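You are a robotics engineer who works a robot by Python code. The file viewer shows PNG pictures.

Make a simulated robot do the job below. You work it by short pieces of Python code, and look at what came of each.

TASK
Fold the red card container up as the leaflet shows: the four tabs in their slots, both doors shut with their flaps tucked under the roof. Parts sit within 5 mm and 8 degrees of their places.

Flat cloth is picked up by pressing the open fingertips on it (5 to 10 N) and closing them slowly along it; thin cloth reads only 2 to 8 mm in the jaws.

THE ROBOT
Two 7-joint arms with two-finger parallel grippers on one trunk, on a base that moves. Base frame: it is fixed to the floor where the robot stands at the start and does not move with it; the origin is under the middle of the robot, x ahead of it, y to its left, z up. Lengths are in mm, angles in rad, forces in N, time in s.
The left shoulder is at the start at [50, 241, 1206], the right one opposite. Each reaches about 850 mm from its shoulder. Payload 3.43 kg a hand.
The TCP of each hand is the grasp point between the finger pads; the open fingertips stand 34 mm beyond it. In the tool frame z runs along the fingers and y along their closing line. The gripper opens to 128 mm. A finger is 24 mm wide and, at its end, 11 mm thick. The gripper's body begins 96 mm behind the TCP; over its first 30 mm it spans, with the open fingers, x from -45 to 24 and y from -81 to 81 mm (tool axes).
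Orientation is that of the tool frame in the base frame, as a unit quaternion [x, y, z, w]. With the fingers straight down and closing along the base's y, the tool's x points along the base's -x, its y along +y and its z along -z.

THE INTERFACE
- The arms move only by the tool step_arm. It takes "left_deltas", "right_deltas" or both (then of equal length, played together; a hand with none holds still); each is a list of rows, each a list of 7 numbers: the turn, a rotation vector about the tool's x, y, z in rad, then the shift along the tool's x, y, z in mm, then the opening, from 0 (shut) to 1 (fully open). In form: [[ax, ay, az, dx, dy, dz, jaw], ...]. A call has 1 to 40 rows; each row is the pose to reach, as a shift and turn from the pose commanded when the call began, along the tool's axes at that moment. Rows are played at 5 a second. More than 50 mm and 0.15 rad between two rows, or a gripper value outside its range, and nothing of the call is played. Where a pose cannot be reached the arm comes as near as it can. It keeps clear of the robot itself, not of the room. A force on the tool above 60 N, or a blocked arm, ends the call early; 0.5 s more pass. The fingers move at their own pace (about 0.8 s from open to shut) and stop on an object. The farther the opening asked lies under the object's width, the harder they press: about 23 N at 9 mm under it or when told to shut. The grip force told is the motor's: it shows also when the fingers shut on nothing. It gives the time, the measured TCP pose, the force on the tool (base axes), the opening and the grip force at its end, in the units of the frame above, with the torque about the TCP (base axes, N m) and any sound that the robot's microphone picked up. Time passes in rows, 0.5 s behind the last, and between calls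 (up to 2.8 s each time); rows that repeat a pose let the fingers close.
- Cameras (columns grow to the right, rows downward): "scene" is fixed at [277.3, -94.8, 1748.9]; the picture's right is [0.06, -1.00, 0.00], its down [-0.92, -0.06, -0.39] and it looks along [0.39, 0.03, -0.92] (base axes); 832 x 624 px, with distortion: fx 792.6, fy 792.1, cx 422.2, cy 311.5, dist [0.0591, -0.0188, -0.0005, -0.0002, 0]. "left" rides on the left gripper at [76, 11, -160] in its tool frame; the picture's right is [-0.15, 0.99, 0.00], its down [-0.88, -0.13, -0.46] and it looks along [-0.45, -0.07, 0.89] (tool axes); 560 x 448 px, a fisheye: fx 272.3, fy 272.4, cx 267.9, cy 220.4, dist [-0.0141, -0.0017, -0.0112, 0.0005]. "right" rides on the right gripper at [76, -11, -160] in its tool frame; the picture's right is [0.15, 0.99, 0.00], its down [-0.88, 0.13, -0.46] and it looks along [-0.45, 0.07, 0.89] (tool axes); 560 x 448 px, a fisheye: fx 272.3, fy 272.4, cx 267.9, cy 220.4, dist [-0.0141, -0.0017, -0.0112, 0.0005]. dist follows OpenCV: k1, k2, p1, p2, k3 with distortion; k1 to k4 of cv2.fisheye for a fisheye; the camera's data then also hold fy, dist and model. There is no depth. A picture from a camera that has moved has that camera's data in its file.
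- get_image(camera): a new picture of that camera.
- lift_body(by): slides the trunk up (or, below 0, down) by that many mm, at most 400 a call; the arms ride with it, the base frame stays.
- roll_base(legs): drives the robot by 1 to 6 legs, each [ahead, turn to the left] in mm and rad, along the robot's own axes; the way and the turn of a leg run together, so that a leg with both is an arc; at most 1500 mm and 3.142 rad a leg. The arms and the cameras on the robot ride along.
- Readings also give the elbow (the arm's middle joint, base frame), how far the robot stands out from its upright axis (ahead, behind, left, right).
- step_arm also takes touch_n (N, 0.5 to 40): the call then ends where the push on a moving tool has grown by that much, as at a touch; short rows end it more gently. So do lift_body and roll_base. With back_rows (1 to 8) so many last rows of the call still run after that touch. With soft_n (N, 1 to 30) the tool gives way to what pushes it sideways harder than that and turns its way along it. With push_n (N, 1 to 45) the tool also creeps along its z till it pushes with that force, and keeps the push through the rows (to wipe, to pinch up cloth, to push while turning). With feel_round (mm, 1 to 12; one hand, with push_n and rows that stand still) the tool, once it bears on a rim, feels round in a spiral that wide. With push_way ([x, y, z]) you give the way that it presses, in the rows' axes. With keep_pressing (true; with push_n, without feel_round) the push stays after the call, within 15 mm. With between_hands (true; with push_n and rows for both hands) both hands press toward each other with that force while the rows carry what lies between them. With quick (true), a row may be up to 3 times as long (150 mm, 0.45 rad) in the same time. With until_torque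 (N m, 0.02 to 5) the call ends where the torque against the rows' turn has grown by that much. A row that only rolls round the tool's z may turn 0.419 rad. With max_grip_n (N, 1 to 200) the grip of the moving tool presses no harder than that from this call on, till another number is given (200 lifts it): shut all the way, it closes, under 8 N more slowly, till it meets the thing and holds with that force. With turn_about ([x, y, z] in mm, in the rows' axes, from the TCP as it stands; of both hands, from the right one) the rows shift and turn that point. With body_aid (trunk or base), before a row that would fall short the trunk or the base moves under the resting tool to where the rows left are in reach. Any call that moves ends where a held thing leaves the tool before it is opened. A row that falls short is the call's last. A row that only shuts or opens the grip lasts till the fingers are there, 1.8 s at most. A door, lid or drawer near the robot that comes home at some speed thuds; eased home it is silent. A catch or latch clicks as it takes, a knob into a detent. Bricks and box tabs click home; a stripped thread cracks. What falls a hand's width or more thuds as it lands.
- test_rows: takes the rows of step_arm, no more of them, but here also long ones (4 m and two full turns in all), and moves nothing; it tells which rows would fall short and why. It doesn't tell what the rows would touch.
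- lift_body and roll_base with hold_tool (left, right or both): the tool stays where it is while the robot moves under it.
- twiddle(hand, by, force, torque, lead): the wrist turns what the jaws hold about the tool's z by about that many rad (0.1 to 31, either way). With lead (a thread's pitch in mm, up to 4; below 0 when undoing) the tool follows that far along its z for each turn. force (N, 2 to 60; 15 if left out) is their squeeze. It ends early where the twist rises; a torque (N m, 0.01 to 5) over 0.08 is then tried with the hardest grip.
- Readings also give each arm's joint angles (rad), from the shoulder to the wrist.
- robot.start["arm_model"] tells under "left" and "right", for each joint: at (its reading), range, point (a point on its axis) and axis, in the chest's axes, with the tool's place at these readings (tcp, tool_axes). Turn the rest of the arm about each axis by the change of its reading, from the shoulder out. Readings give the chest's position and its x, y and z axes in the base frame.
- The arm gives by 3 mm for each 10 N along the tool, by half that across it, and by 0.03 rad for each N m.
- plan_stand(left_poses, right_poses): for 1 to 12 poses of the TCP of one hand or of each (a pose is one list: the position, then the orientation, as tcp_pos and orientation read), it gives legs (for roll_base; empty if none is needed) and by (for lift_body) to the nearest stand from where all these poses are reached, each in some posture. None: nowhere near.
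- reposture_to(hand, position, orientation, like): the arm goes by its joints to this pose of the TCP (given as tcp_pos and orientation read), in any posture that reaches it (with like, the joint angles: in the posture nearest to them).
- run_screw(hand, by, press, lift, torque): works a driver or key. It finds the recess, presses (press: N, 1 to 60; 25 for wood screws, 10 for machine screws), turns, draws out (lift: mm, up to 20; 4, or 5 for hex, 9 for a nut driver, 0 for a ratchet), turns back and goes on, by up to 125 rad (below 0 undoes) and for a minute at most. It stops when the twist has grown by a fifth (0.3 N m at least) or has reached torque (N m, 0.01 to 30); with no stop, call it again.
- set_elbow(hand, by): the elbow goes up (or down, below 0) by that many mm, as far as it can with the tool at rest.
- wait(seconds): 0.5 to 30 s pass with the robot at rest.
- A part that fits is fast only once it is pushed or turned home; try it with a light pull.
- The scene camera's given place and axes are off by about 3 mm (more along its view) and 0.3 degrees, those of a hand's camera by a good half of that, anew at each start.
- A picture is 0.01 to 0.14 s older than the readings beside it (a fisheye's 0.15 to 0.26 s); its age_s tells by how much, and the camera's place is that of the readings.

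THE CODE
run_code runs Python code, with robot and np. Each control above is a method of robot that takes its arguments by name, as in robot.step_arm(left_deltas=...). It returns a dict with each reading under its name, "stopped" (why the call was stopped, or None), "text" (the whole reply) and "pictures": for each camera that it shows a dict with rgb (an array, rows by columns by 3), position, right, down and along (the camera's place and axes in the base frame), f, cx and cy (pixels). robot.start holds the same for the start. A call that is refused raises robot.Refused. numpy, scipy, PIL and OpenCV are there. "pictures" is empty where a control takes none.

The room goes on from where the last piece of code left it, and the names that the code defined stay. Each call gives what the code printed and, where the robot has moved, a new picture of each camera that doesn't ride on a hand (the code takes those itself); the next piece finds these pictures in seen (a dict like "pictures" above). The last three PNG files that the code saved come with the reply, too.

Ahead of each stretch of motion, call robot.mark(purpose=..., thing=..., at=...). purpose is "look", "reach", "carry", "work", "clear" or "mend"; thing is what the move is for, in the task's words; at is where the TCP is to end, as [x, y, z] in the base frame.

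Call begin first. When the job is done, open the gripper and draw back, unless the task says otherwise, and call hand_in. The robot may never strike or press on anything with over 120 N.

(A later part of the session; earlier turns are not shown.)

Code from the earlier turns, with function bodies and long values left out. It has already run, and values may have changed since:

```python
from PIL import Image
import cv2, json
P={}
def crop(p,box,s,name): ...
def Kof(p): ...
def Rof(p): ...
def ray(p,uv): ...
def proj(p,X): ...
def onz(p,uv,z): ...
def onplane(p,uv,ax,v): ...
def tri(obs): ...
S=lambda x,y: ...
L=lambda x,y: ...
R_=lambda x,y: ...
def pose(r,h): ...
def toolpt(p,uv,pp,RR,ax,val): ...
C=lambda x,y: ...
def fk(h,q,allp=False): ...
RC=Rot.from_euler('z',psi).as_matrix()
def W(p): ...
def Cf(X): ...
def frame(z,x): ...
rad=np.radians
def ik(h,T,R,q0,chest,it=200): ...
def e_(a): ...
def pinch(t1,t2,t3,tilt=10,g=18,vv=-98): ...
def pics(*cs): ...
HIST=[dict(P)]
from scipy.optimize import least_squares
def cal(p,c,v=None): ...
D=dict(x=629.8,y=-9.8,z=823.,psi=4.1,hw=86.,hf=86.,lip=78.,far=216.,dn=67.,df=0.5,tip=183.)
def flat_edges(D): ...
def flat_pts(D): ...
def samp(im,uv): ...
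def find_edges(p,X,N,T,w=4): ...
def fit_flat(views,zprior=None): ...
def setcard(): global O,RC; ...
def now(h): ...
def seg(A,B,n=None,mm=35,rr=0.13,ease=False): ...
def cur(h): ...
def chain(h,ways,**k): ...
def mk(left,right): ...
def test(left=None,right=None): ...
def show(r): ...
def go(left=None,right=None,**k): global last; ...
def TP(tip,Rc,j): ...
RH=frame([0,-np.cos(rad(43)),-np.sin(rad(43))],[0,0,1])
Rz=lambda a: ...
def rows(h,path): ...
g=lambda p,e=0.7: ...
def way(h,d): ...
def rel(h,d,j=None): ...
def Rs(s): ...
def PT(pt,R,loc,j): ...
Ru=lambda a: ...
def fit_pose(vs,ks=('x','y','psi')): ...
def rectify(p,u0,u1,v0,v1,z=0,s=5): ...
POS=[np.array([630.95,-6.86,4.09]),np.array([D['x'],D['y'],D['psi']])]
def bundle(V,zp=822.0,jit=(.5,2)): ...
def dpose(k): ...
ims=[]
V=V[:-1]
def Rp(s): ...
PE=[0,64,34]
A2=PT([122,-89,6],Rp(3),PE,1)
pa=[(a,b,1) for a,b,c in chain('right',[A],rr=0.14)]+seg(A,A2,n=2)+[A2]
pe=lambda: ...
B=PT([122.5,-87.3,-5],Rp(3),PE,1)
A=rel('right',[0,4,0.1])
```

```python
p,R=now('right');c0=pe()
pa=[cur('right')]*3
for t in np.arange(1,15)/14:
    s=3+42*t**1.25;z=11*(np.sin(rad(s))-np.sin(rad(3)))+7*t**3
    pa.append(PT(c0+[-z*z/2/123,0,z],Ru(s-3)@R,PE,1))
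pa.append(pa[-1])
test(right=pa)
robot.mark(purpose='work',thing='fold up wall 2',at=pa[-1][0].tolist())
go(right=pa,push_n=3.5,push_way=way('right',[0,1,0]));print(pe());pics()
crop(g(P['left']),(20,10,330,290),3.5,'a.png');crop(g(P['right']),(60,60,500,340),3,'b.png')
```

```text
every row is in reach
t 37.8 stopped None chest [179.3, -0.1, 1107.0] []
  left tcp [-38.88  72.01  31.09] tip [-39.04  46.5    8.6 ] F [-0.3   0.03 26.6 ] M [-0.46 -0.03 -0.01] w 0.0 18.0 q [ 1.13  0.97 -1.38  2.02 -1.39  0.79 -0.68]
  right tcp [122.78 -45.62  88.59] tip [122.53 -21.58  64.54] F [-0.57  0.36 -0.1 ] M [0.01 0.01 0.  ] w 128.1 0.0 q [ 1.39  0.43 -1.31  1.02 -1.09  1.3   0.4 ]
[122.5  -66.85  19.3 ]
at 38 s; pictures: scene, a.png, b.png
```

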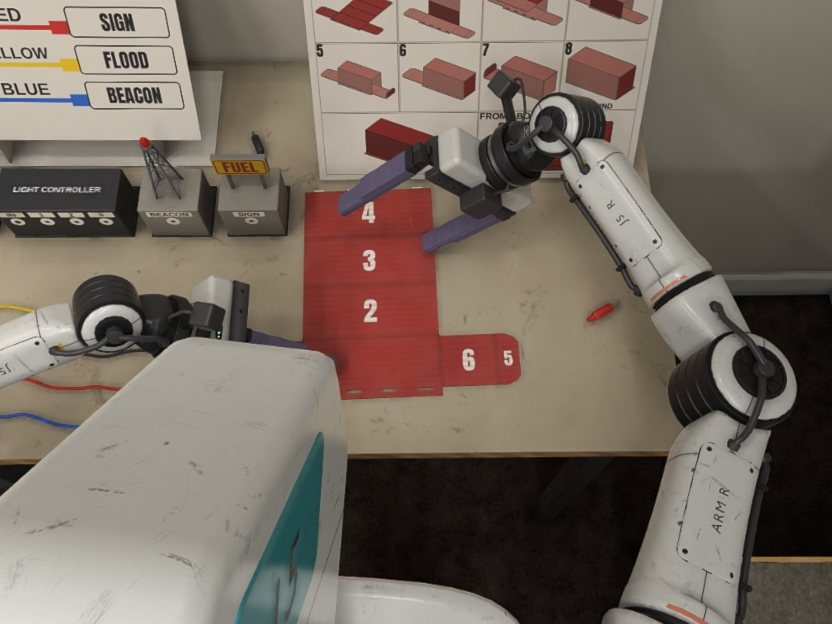

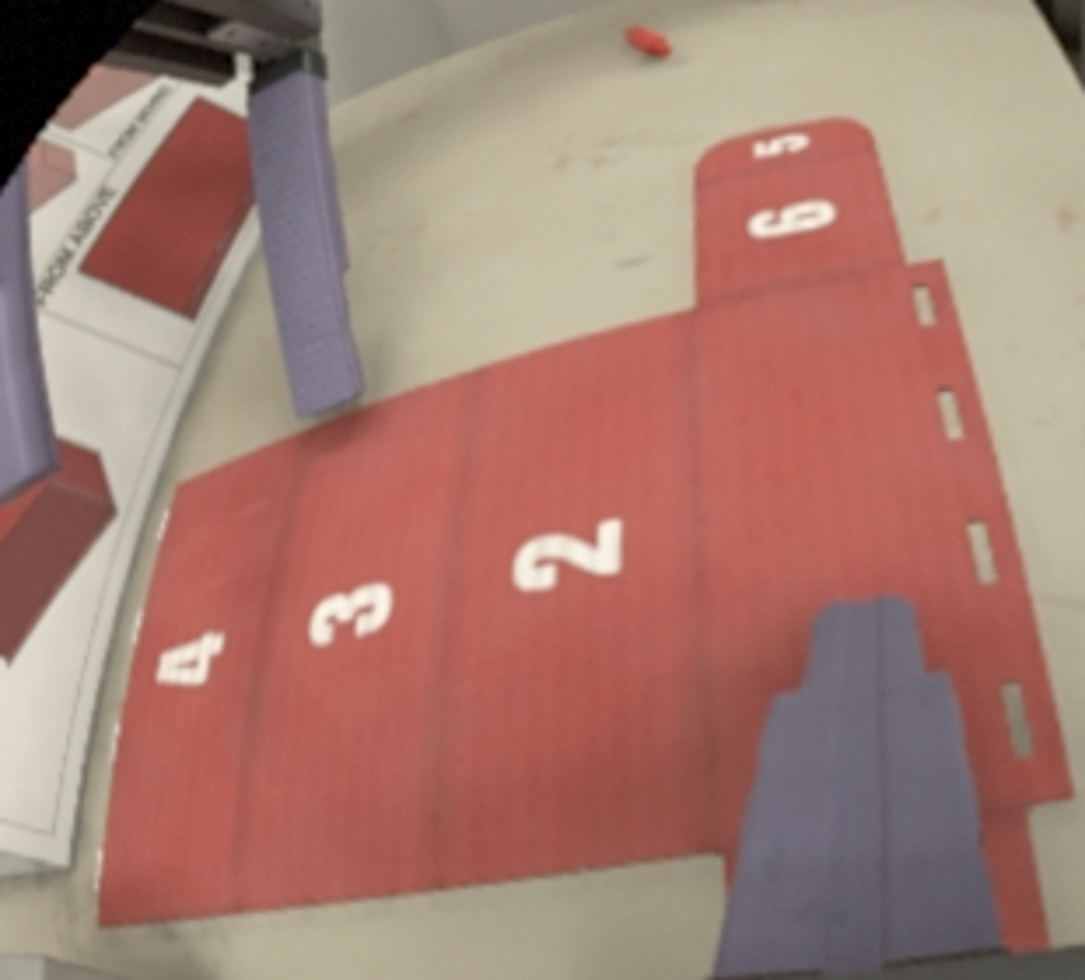

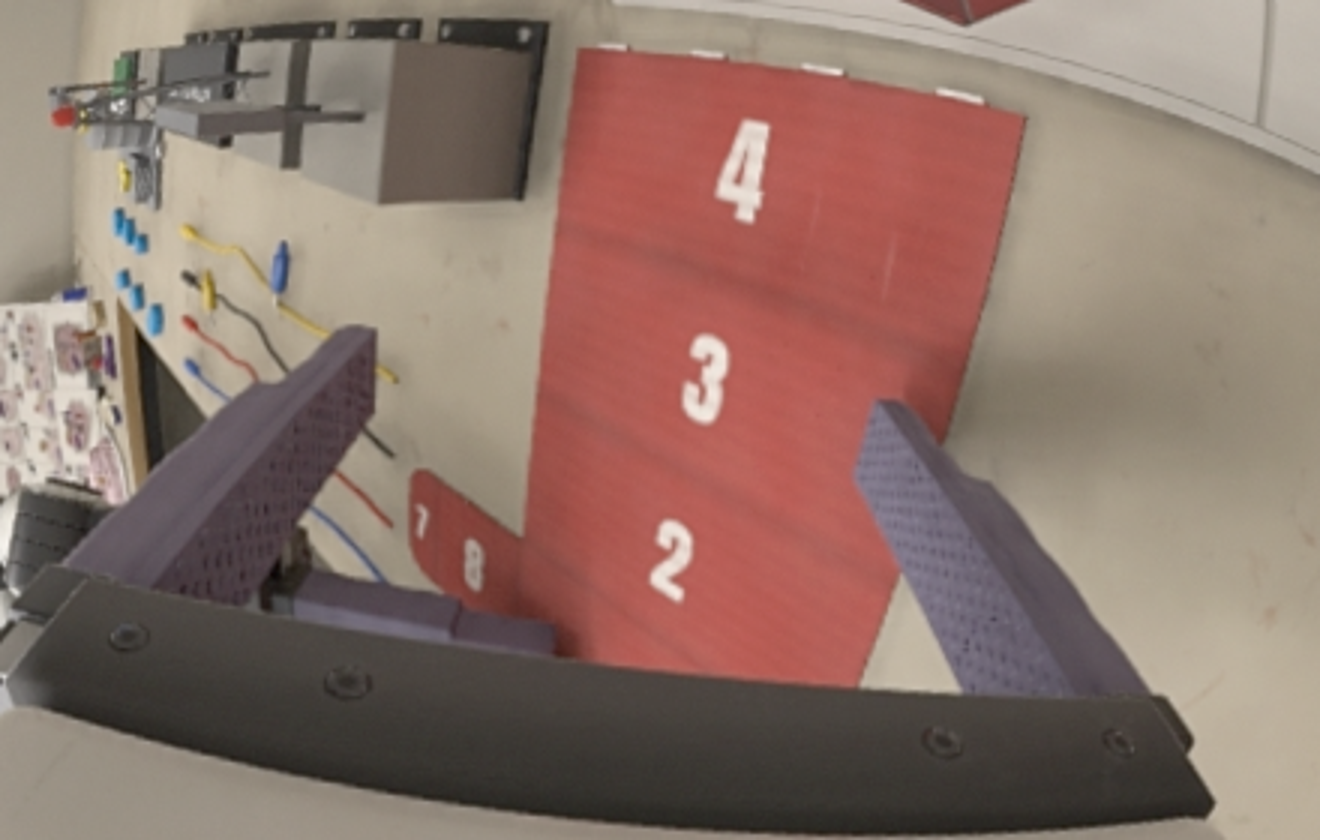

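```python
fit_pose([(c,P[c]) for c in('scene','left')])
p=cal(HIST[1]['scene'],'scene')
crop(p,(330,440,450,470),10,'a.png')
for col in(340,450,560,670):
    prof=p['rgb'][440:466,col-4:col+5].mean(1).astype(float);b=prof[:,2];m=(b[:5].mean()+45)/2;k=np.argmax(b<m);r=440+k-1+(b[k-1]-m)/(b[k-1]-b[k])
    print(col,r,onz(p,(col,r),820.5))
pl=cal(HIST[1]['left'],'left')
print([onz(pl,(x/2-.5,y/2-.5),822) for x,y in[(596,174),(610,234),(621,294),(630,352)]])
print(W([-13,182.6,0]),W([-53,182.6,0]),W([-78,0,0]),now('left')[0]+now('left')[1]@[-12,0,34])
```

```text
[634.18  -5.1    6.03] 0.49693298980258094 [157, 192]
340 453.55384615384617 [489.08  18.02 820.5 ]
450 452.365668202765 [ 498.71 -110.6   820.5 ]
560 451.37377049180327 [ 508.45 -239.12  820.5 ]
670 450.47377521613834 [ 518.34 -366.76  820.5 ]
[array([522.33, 183.29, 822.  ]), array([566.84, 187.74, 822.  ]), array([612.1 , 190.87, 822.  ]), array([657.86, 193.49, 822.  ])]
[604.65 175.39 821.51] [564.88 171.19 821.51] [559.21 -13.03 821.51] [591.46  45.33 821.12]
at 38 s; pictures: a.png
```

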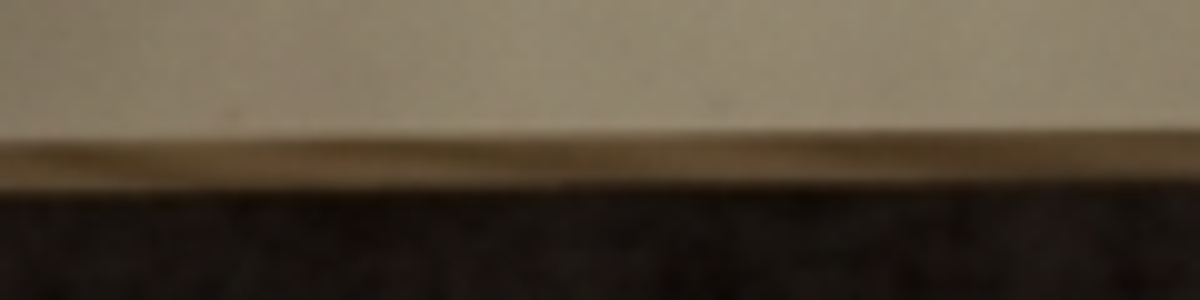

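```python
robot.mark(purpose='work',thing='slide the red card container to the table edge',at=(now('left')[0]+[-88,-10,0]).tolist())
go(left=[cur('left')]*4,push_n=9,push_way=way('left',[0,0,-1]),keep_pressing=True)
last=robot.roll_base(legs=[[-88,-0.025]]);show(last);print(last['robot x, y, heading'])
pics();print(now('left')[0]+now('left')[1]@[-12,0,34])
crop(g(P['left']),(20,0,480,300),2.5,'a.png')
```

```text
t 38.8 stopped None chest [180.1, 0.0, 1105.8] []
  left tcp [-40.63  73.91  32.09] tip [-41.28  48.86   9.11] F [ 0.65  0.43 10.6 ] M [-0.18 -0.   -0.03] w 0.0 17.6 q [ 1.15  0.97 -1.38  2.03 -1.4   0.81 -0.65]
  right tcp [121.4  -47.59  89.19] tip [121.35 -23.56  65.14] F [ 0.31 -0.84  0.6 ] M [ 0.01 -0.02 -0.02] w 128.1 0.0 q [ 1.4   0.42 -1.31  1.02 -1.09  1.3   0.4 ]
t 40.1 stopped None chest [91.6, 1.1, 1105.5] []
  left tcp [-129.73   74.78   30.39] tip [-131.09   49.98    7.17] F [-3.05  5.35  7.2 ] M [-0.    0.06 -0.03] w 0.0 18.1 q [ 1.15  0.97 -1.38  2.03 -1.4   0.82 -0.65]
  right tcp [ 32.43 -51.16  88.99] tip [ 32.95 -27.09  64.98] F [-0.84  0.59  0.1 ] M [-0.01 -0.01  0.  ] w 128.1 0.1 q [ 1.4   0.42 -1.31  1.02 -1.09  1.3   0.4 ]
[93.9, 4.8, -0.023]
[500.77  39.28 819.92]
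at 40 s; pictures: scene, a.png
```

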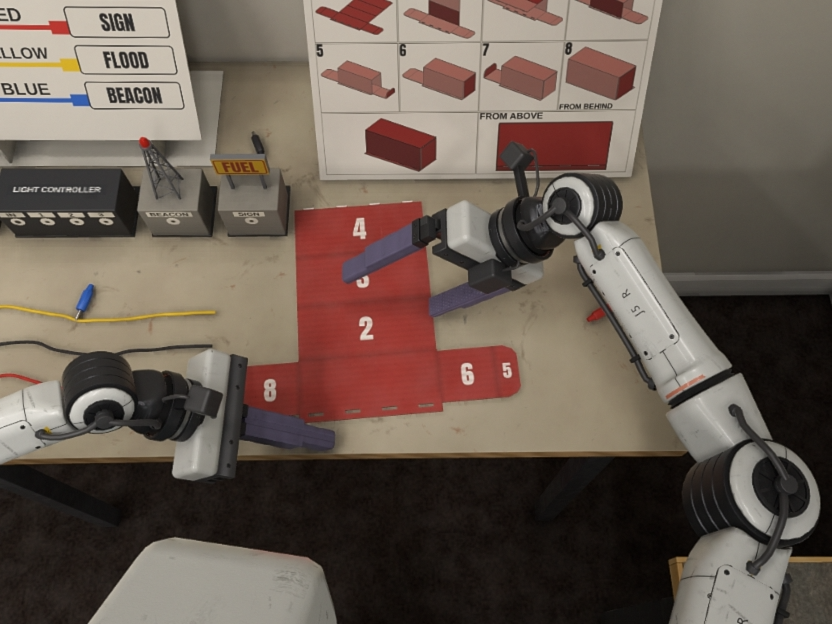

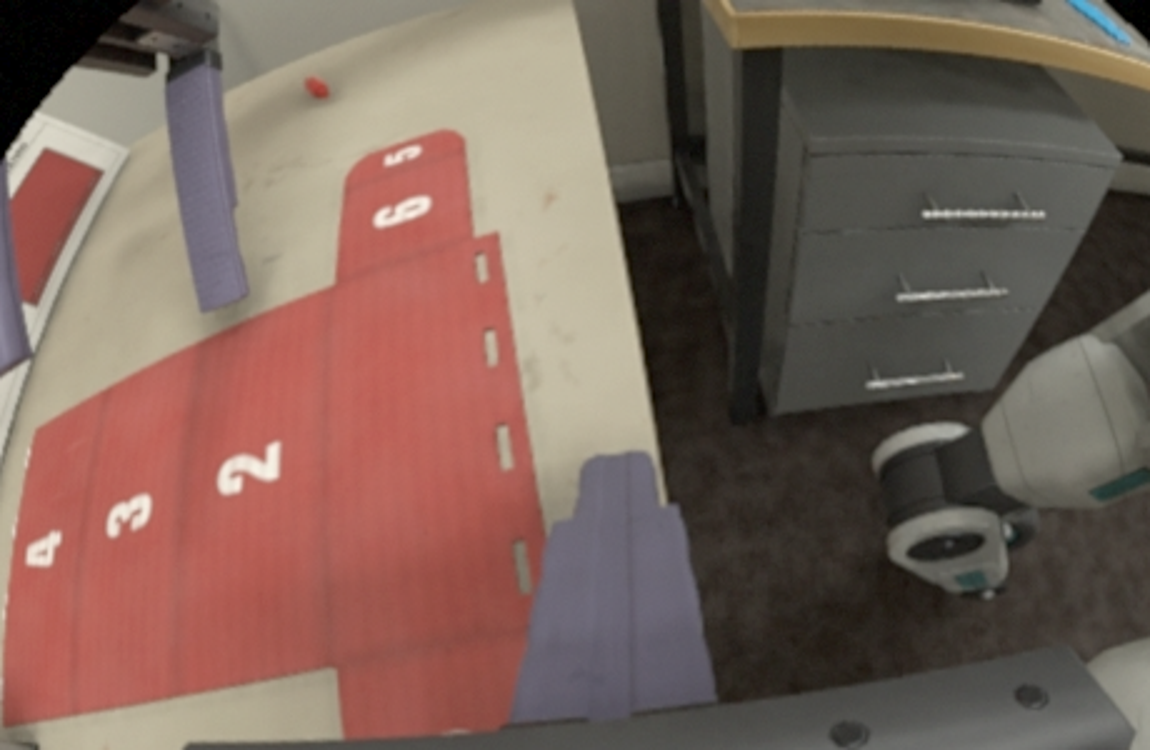

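```python
ps=cal(P['scene'],'scene');a=onz(ps,(299,362),821.5);b=onz(ps,(437,351),821.5)
D['psi']=np.degrees(np.arctan2(b[0]-a[0],a[1]-b[1]));D['x'],D['y']=((a+b)/2)[:2]-[2,0]
fit_pose([(c,P[c]) for c in('scene',)])
print(W([-13,182.6,0]),W([-53,182.6,0]),W([-78,0,0]));show(last);print(pe())
crop(g(P['right']),(60,0,500,340),2.5,'a.png')
```

```text
[609.52  -3.2    8.69] 0.19047485527036168 [177]
[571.66 175.74 821.51] [532.11 169.69 821.51] [534.99 -14.59 821.51]
t 40.1 stopped None chest [91.6, 1.1, 1105.5] []
  left tcp [-102.04   74.98   30.39] tip [-104.54   50.27    7.17] F [-2.8   5.49  7.2 ] M [-0.    0.06 -0.03] w 0.0 18.1 q [ 1.15  0.97 -1.38  2.03 -1.4   0.82 -0.65]
  right tcp [ 54.12 -58.34  88.99] tip [ 55.75 -34.32  64.98] F [-0.81  0.63  0.1 ] M [-0.01 -0.01  0.  ] w 128.1 0.1 q [ 1.4   0.42 -1.31  1.02 -1.09  1.3   0.4 ]
[ 52.04 -79.35  19.66]
at 40 s; pictures: a.png
```

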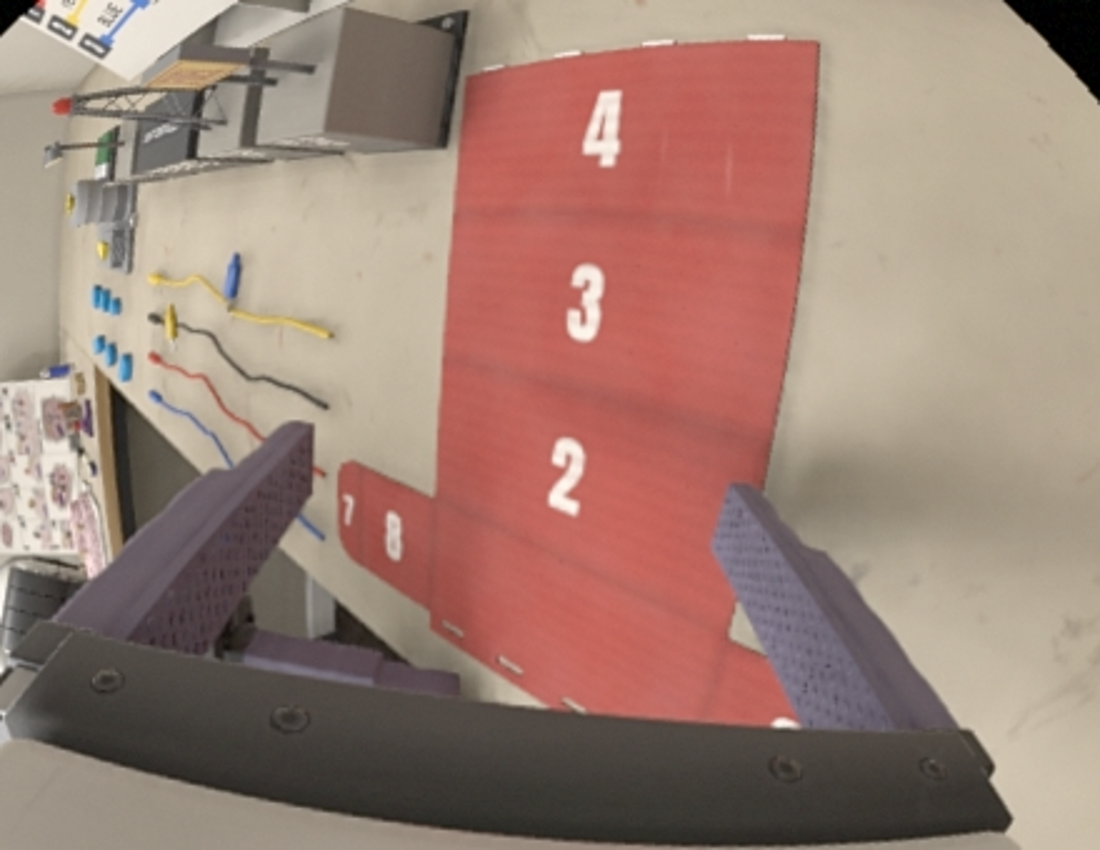

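```python
PSI_T=4.35;RT=Rz(rad(PSI_T));OT=np.array([491.4,-14,820.5])
def WT(p): return OT+RT@np.array(p,float)
def Tf(X): return RT.T@(np.array(X,float)-OT)
def pt(h,loc): return now(h)[0]+now(h)[1]@np.array(loc,float)
RL=RT@RH;jl=86/128;LF=[-12,-43,34]
RR=RT@RC.T@Rp(45);RF=[-12,64,34]
pl_=chain('left',[rel('left',[3,3,13]),PT([5,108,14],RL,LF,jl),PT([5,108,3],RL,LF,jl)],mm=14);pl_=[pl_[0]]+[(a,b,jl) for a,b,c in pl_[1:]]
pr_=chain('right',[PT([5,-102,18],RR,RF,1),PT([5,-102,10],RR,RF,1)],mm=10)
test(pl_,pr_)
robot.mark(purpose='mend',thing='far edges of the doors',at=pl_[-1][0].tolist())
go(pl_,pr_)
go(left=chain('left',[rel('left',[0,0,-8])],mm=1.2),touch_n=3)
go(right=chain('right',[rel('right',[0,0,-9])],mm=1.2),touch_n=3)
print(Cf(pt('left',LF)),Cf(pt('right',RF)),Tf(pt('left',LF)),Tf(pt('right',RF)))
pics();crop(g(P['left']),(20,0,480,300),2.5,'a.png');crop(g(P['right']),(60,0,500,340),2.5,'b.png')
```

```text
every row is in reach
t 42.8 stopped None chest [91.9, 0.9, 1105.5] []
  left tcp [-35.85 128.8   34.39] tip [-37.82 104.16  11.04] F [ 0.11  0.08 -0.5 ] M [ 0.01 -0.02  0.01] w 85.6 0.0 q [ 1.13  1.01 -1.29  1.8  -1.19  0.96 -0.92]
  right tcp [ 17.11 -82.02  80.39] tip [ 18.84 -58.01  56.38] F [-0.55 -0.32  0.5 ] M [-0.01  0.02 -0.01] w 128.1 0.1 q [ 1.35  0.58 -1.31  1.24 -1.09  1.26  0.45]
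t 44.7 stopped stopped in row 7 (left hand): the force on the tool changed by as much as was asked; the commanded pose now lies on the row's line, as far along as the tool got chest [91.8, 0.9, 1105.5] []
  left tcp [-37.02 127.06  30.19] tip [-38.97 102.4    6.86] F [-0.91 -0.67  0.4 ] M [-0.05 -0.04  0.01] w 85.5 0.1 q [ 1.13  1.01 -1.29  1.8  -1.2   0.95 -0.93]
  right tcp [ 17.18 -82.23  80.29] tip [ 18.91 -58.17  56.33] F [ 0.05 -0.31  0.4 ] M [-0.01  0.01  0.  ] w 128.1 0.1 q [ 1.35  0.58 -1.31  1.24 -1.09  1.26  0.45]
t 46.4 stopped stopped in row 6 (right hand): the force on the tool changed by as much as was asked; the commanded pose now lies on the row's line, as far along as the tool got chest [91.9, 0.9, 1105.5] []
  left tcp [-36.92 127.04  30.19] tip [-38.9  102.41   6.84] F [0.51 0.02 0.1 ] M [-0.01  0.01  0.02] w 85.6 0.1 q [ 1.13  1.01 -1.29  1.8  -1.2   0.95 -0.93]
  right tcp [ 15.24 -81.74  74.69] tip [ 16.92 -57.76  50.64] F [ 0.21 -0.64  0.  ] M [-0.02 -0.02  0.02] w 128.0 0.1 q [ 1.34  0.58 -1.31  1.24 -1.09  1.26  0.44]
[  4.59 107.3   -2.  ] [   1.29 -101.98    5.46] [117.65 109.35  -0.99] [130.19 -99.58   6.48]
at 46 s; pictures: scene, a.png, b.png
```

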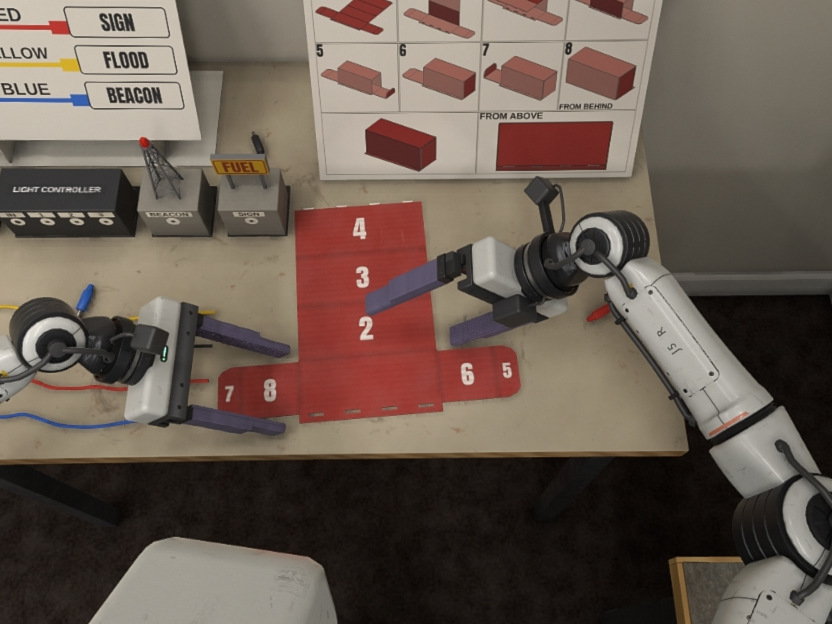

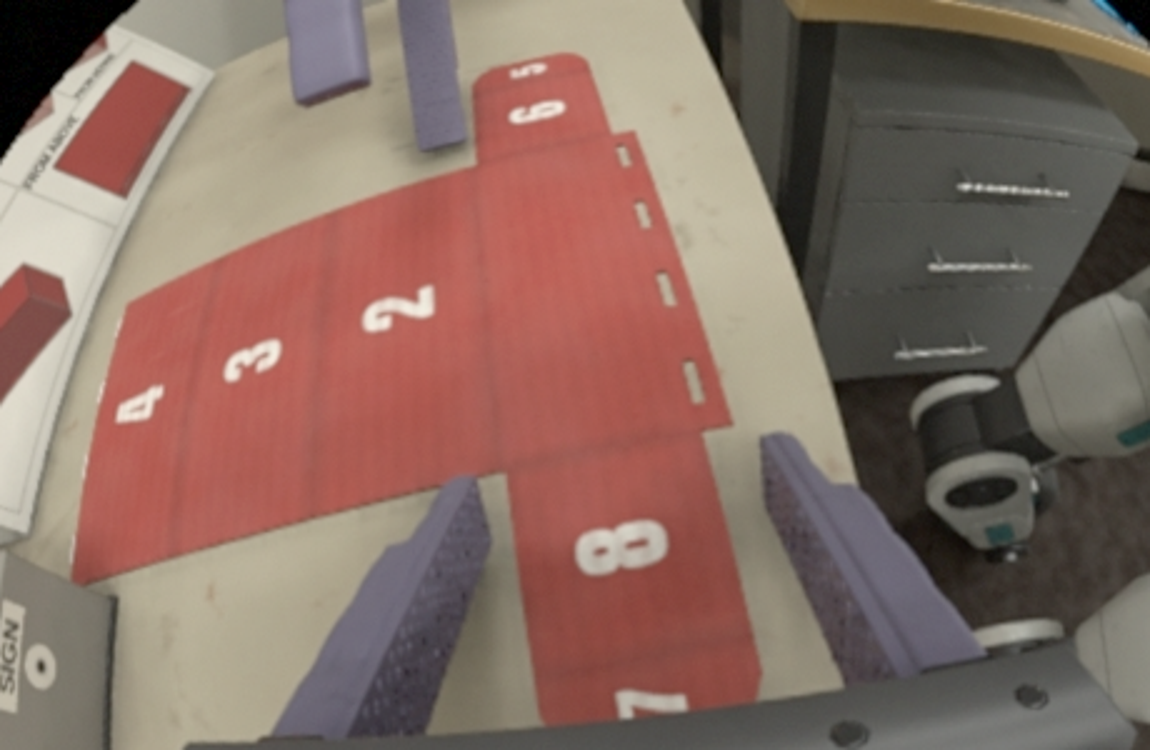

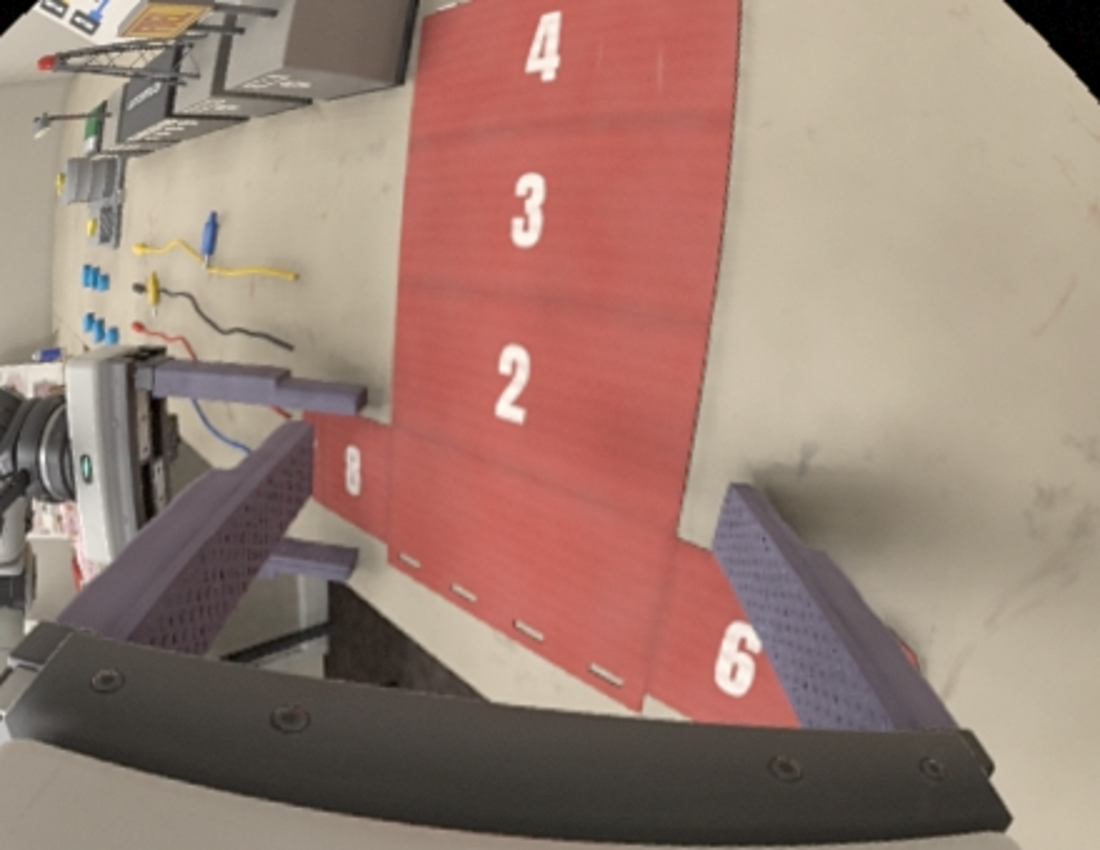

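```python
def PTT(p,R,loc,j): return (WT(p)-R@np.array(loc,float),R,j)
a0=Tf(pt('left',LF));b0=Tf(pt('right',RF));n=14
ts=(1-np.cos(np.pi*np.arange(1,n+1)/n))/2
pl_=[PTT([a0[0]+(15-a0[0])*t,a0[1]-3*t,a0[2]-0.5],now('left')[1],LF,jl) for t in ts]
pr_=[PTT([a0[0]+(15-a0[0])*t+(b0[0]-a0[0])*max(0,1-t*4),b0[1]-3*t,b0[2]-0.6],now('right')[1],RF,1) for t in ts]
pl_.append(pl_[-1]);test(pl_,pr_)
robot.mark(purpose='work',thing='slide the red card container to the table edge',at=pl_[-1][0].tolist())
go(pl_,pr_)
print(Tf(pt('left',LF)),Tf(pt('right',RF)))
pics();crop(g(P['left']),(20,0,480,300),2.5,'a.png');crop(g(P['right']),(60,0,500,340),2.5,'b.png')
```

```text
every row is in reach
t 49.9 stopped None chest [91.8, 0.9, 1105.5] []
  left tcp [-138.18  132.4    30.19] tip [-140.18  107.72    6.89] F [-0.05  0.31  2.1 ] M [ 0.01 -0.08  0.04] w 85.5 0.0 q [ 1.04  1.21 -1.32  2.2  -1.36  0.79 -0.72]
  right tcp [-97.23 -74.97  75.29] tip [-95.57 -50.94  51.28] F [ 0.05 -0.31  0.5 ] M [-0.01  0.01  0.  ] w 128.1 0.0 q [ 1.27  0.9  -1.31  1.82 -1.15  1.09  0.67]
[ 16.27 106.91  -0.94] [  17.34 -101.19    7.07]
at 50 s; pictures: scene, a.png, b.png
```

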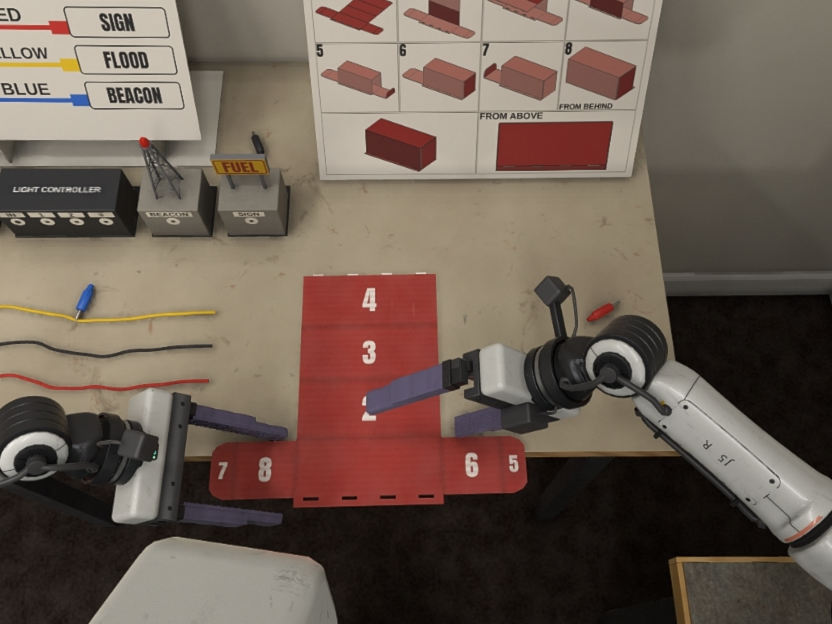

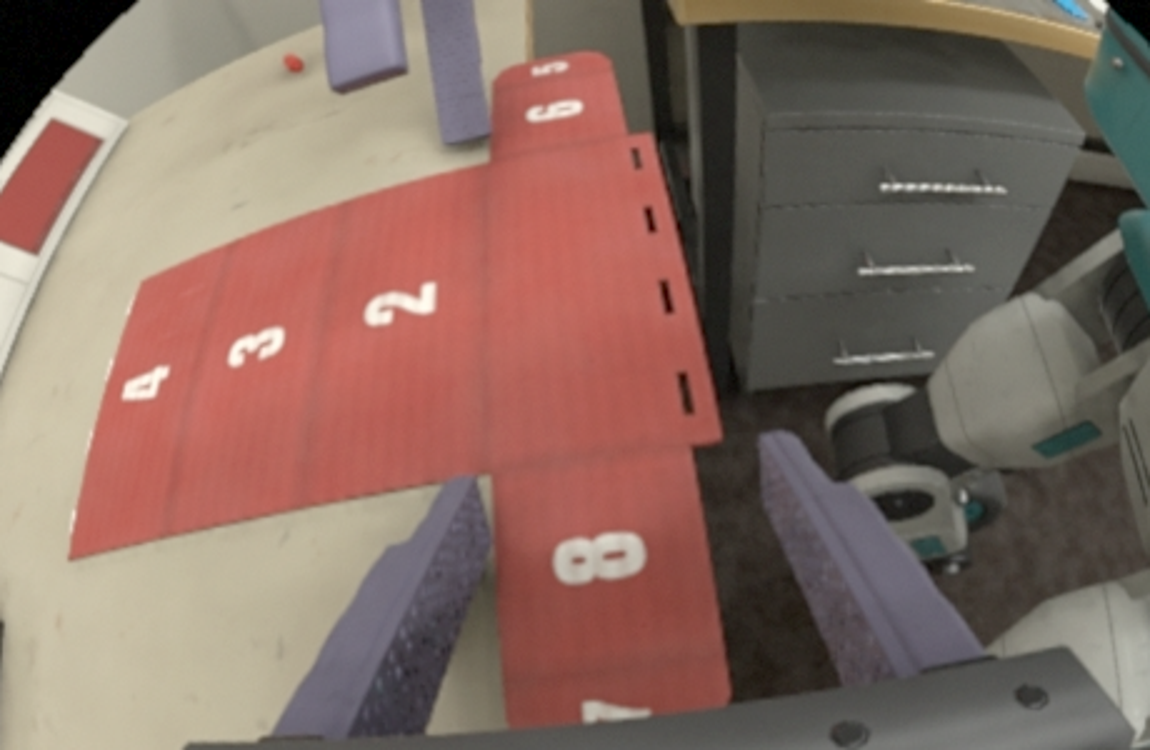

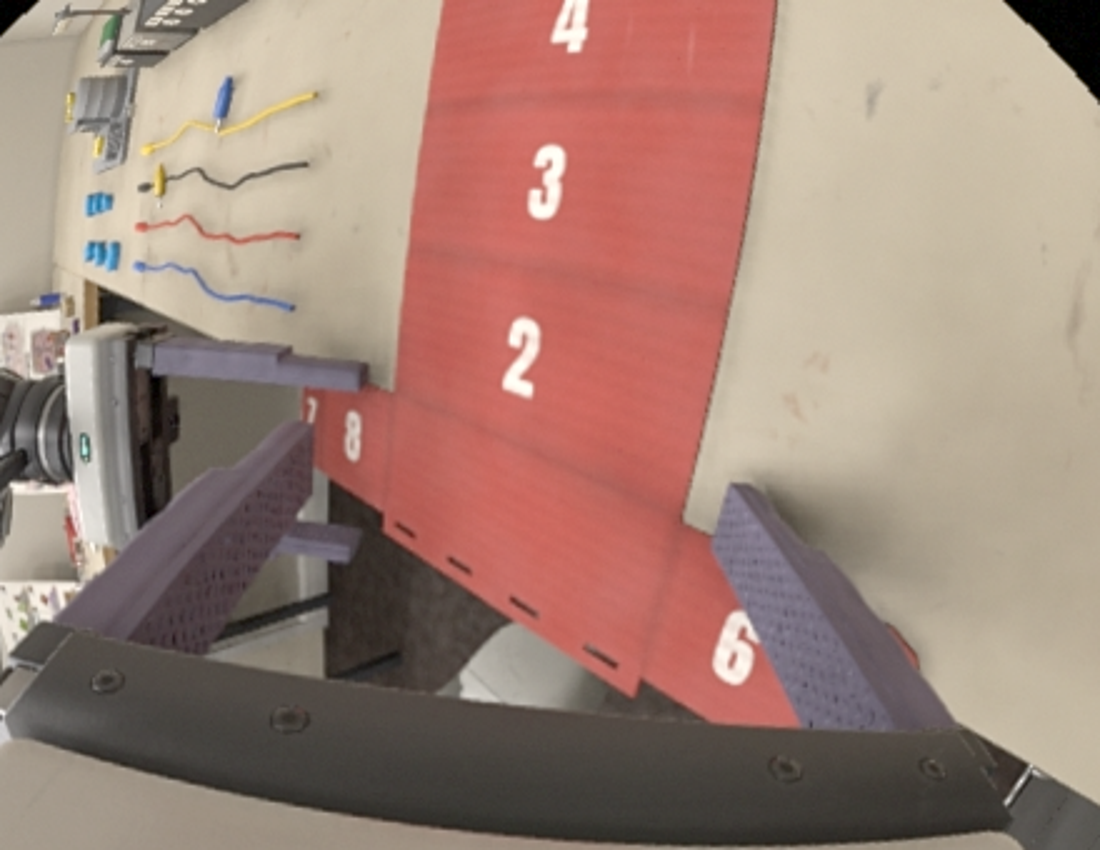

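```python
ps=cal(P['scene'],'scene');a=onz(ps,(296,441),821.5);b=onz(ps,(442,437),821.5)
D['psi']=np.degrees(np.arctan2(b[0]-a[0],a[1]-b[1]));D['x'],D['y']=((a+b)/2)[:2]-[2,0]
fit_pose([(c,P[c]) for c in('scene','left','right')])
print(Tf(W([0,0,0])),Tf(W([-78,60,0])),Tf(W([-78,-86,0])))
RL2=RL@Rz(rad(25));jl=36/128;LFf=[-12,-18,34];LFn=[-12,18,34]
print(RT.T@RL2@(np.array(LFn)-LFf))
lipu=Tf(W([-78,60,0]))[0]
Lw=[rel('left',[2,0,16]),PTT([lipu-4+32.6,50,20],RL2,LFf,jl),PTT([lipu-4+32.6,50,5],RL2,LFf,jl)]
pl_=chain('left',Lw,mm=14,rr=.1)
Rp_=lambda s:RC@frame([0,np.sin(rad(s)),-np.cos(rad(s))],[1,0,0])
pr_=chain('right',[rel('right',[10,0,8]),PT([125,-93,13],Rp_(72),PE,1)],mm=16,rr=.1)
test(pl_,pr_)
```

```text
[507.12 -14.4    4.98] 0.9167850716973677 [108, 119, 103]
[18.25 -1.56  1.01] [-60.41  57.58   1.01] [-58.79 -88.41   1.01]
[-32.63  10.38 -11.13]
every row is in reach
at 50 s; pictures: scene
```

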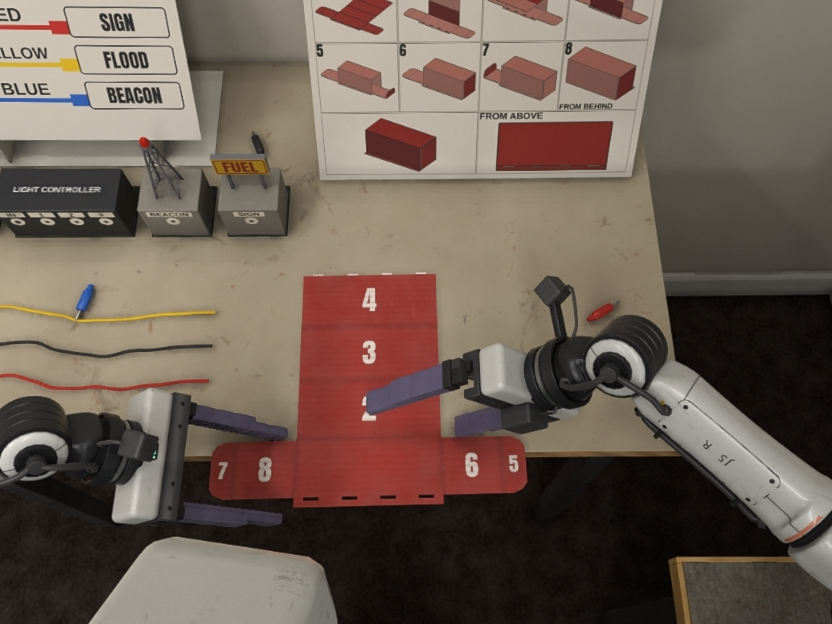

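```python
B=PTT([lipu-4+32.6,50,-3.8],RL2,LFf,jl)
n=max(len(pl_),len(pr_));pl2=pl_+[pl_[-1]]*(n-len(pl_))+seg(Lw[-1],B,n=4)+[B]
robot.mark(purpose='work',thing='tip the red card container over the table edge',at=B[0].tolist())
go(pl2,pr_)
print(Tf(pt('left',LFf)),Tf(pt('left',LFn)),pe())
pics();crop(g(P['left']),(20,0,480,300),2.5,'a.png');crop(g(P['right']),(60,0,500,340),2.5,'b.png')
```

```text
t 52.8 stopped None chest [92.3, 0.4, 1104.5] []
  left tcp [-71.88  76.1   21.69] tip [-72.22  51.27  -1.53] F [ 0.16 -0.42  0.2 ] M [-0.02  0.01  0.03] w 35.8 0.1 q [ 1.05  1.08 -1.4   2.29 -1.64  0.74 -0.85]
  right tcp [ 123.06 -106.92   86.39] tip [123.18 -74.57  75.93] F [-0.42 -0.26 -0.7 ] M [0.02 0.01 0.01] w 128.1 0.0 q [ 1.1   0.62 -1.09  1.06 -0.74  1.33  0.06]
[-33.15  51.13  -2.96] [-65.8   61.53 -13.99] [123.   -94.25  15.03]
at 53 s; pictures: scene, a.png, b.png
```

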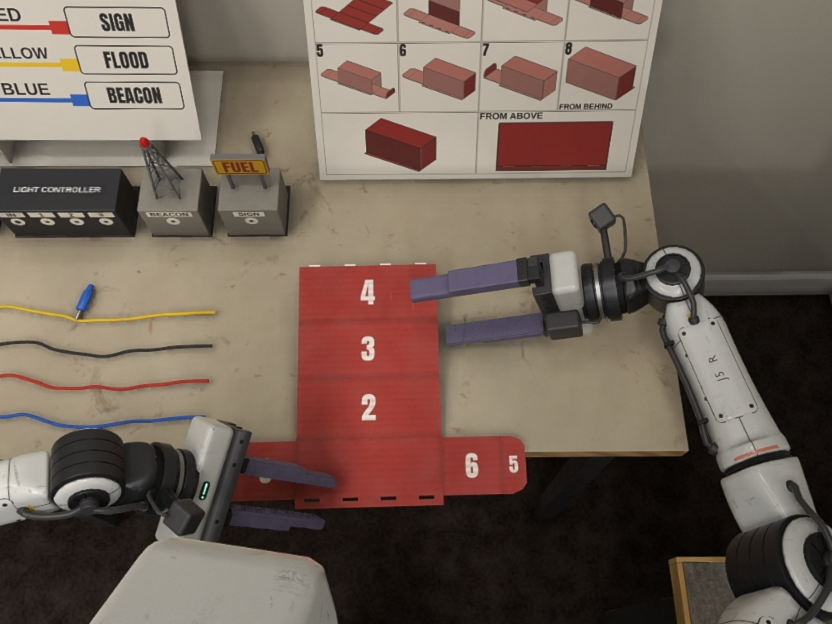

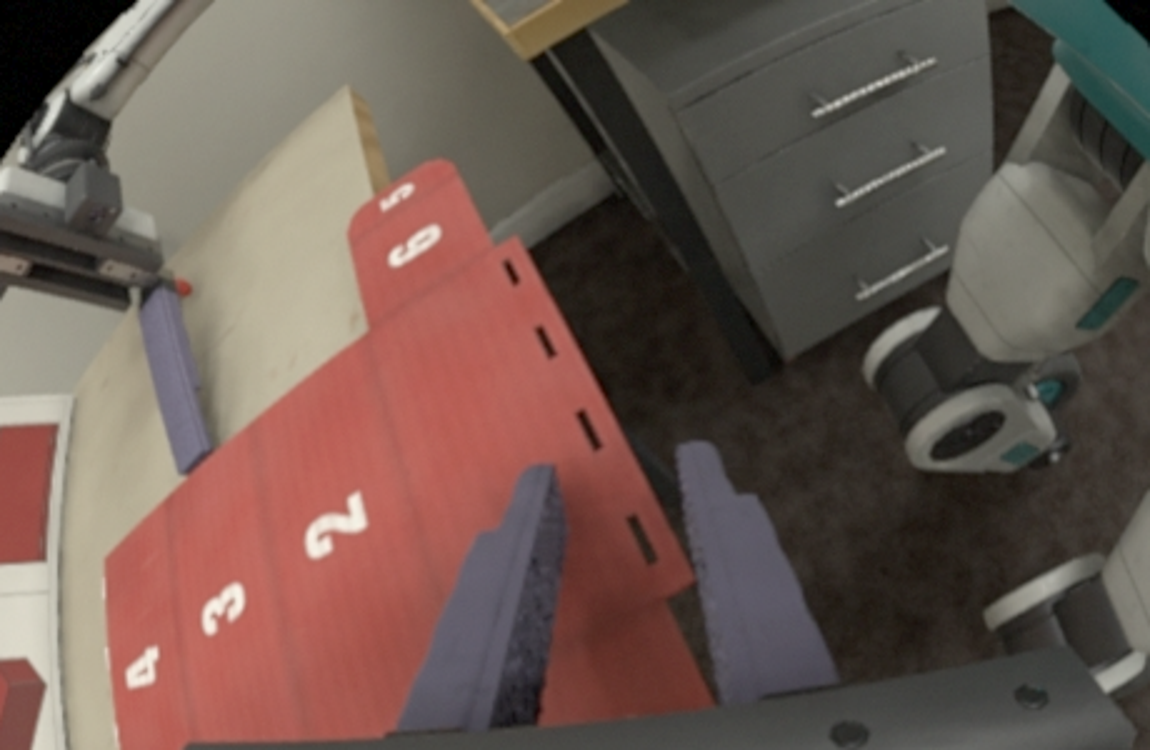

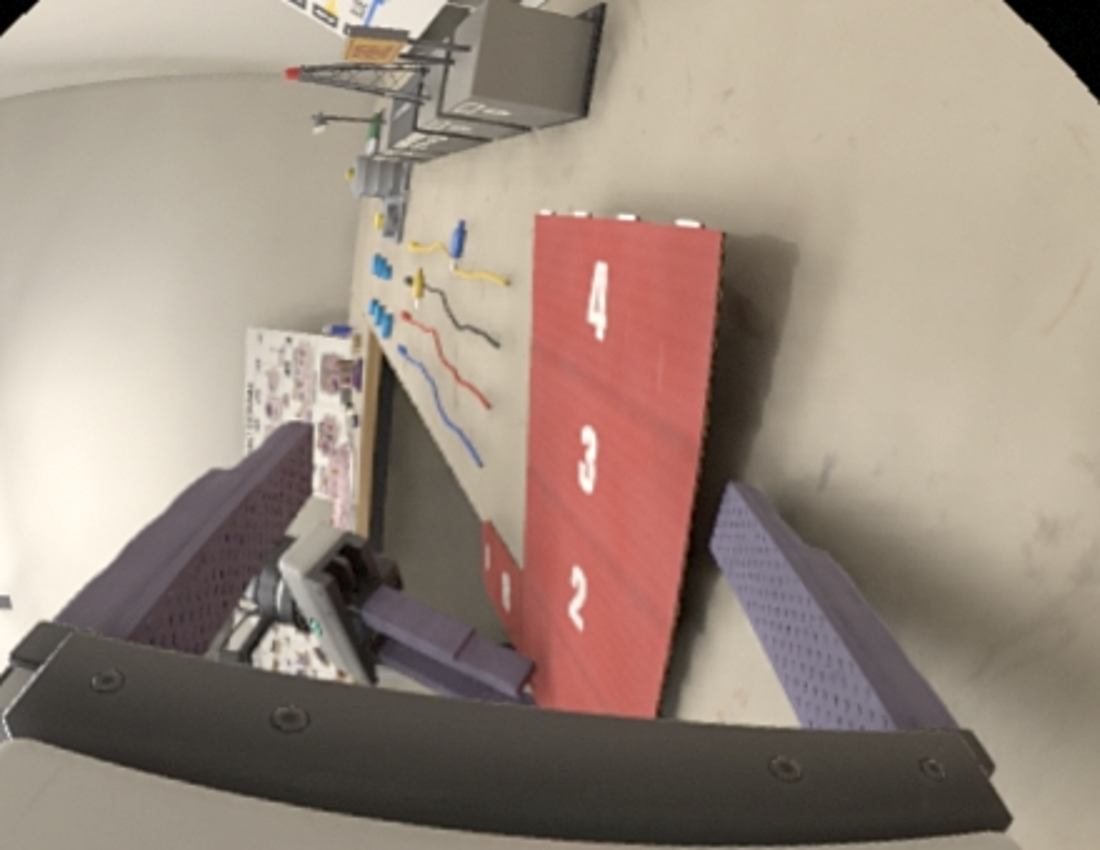

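```python
def oncard(p,uv,ax,val):
    o,d=ray(p,uv);o=Cf(o);d=RC.T@d;return o+d*(val-o[ax])/d[ax]
Q=lambda x,y,x0=60,y0=0,s=2.5:(x0+x/s-.5,y0+y/s-.5)
pr=cal(P['right'],'right')
for q in[(722,233),(700,455),(679,610),(657,712)]:print(oncard(pr,Q(*q),1,-85.3))
print(Cf(tri([(pr,Q(722,233)),(cal(P['scene'],'scene'),(435.5,263.5)),(cal(P['left'],'left'),Q(105,557,20))])[0]))
print(oncard(pr,Q(729,482),1,-94.2),oncard(pr,Q(710,547),1,-94.2))
```

```text
[211.1  -85.3   28.69]
[141.17 -85.3   19.35]
[ 82.4 -85.3  10.7]
[ 33.53 -85.3    5.85]
[212.21 -83.7   25.51]
[135.86 -94.2   12.08] [112.63 -94.2   12.42]
at 53 s; pictures: none, as the robot has not moved
```

```python
A=PT([123,-93,11.5],Rp_(72),PE,1);B=PT([123,-60,11.5],Rp_(72),PE,1)
pr_=chain('right',[A],n=3)+seg(A,B,n=5)+[B]
robot.mark(purpose='reach',thing='underside of panel 3',at=B[0].tolist())
go(chain('left',[rel('left',[1.5,0,-1.3])],n=2),pr_)
print(Tf(pt('left',LFf)),Tf(pt('left',LFn)),pe())
pics();crop(g(P['left']),(20,0,480,300),2.5,'a.png');crop(g(P['right']),(60,0,500,340),2.5,'b.png')
```

```text
t 54.8 stopped None chest [92.3, 0.4, 1104.5] []
  left tcp [-69.86  75.02  18.99] tip [-70.2   50.19  -4.23] F [-0.32 -0.17 -0.1 ] M [-0.01 -0.01  0.01] w 35.8 0.0 q [ 1.05  1.07 -1.4   2.28 -1.63  0.74 -0.86]
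  right tcp [123.96 -72.47  82.29] tip [123.95 -40.12  71.82] F [0.04 0.5  0.5 ] M [-0.04  0.   -0.01] w 128.1 0.0 q [ 1.09  0.58 -1.1   1.1  -0.76  1.26  0.08]
[-31.12  50.07  -5.66] [-63.77  60.48 -16.69] [124.54 -59.83  10.93]
at 55 s; pictures: scene, a.png, b.png
```

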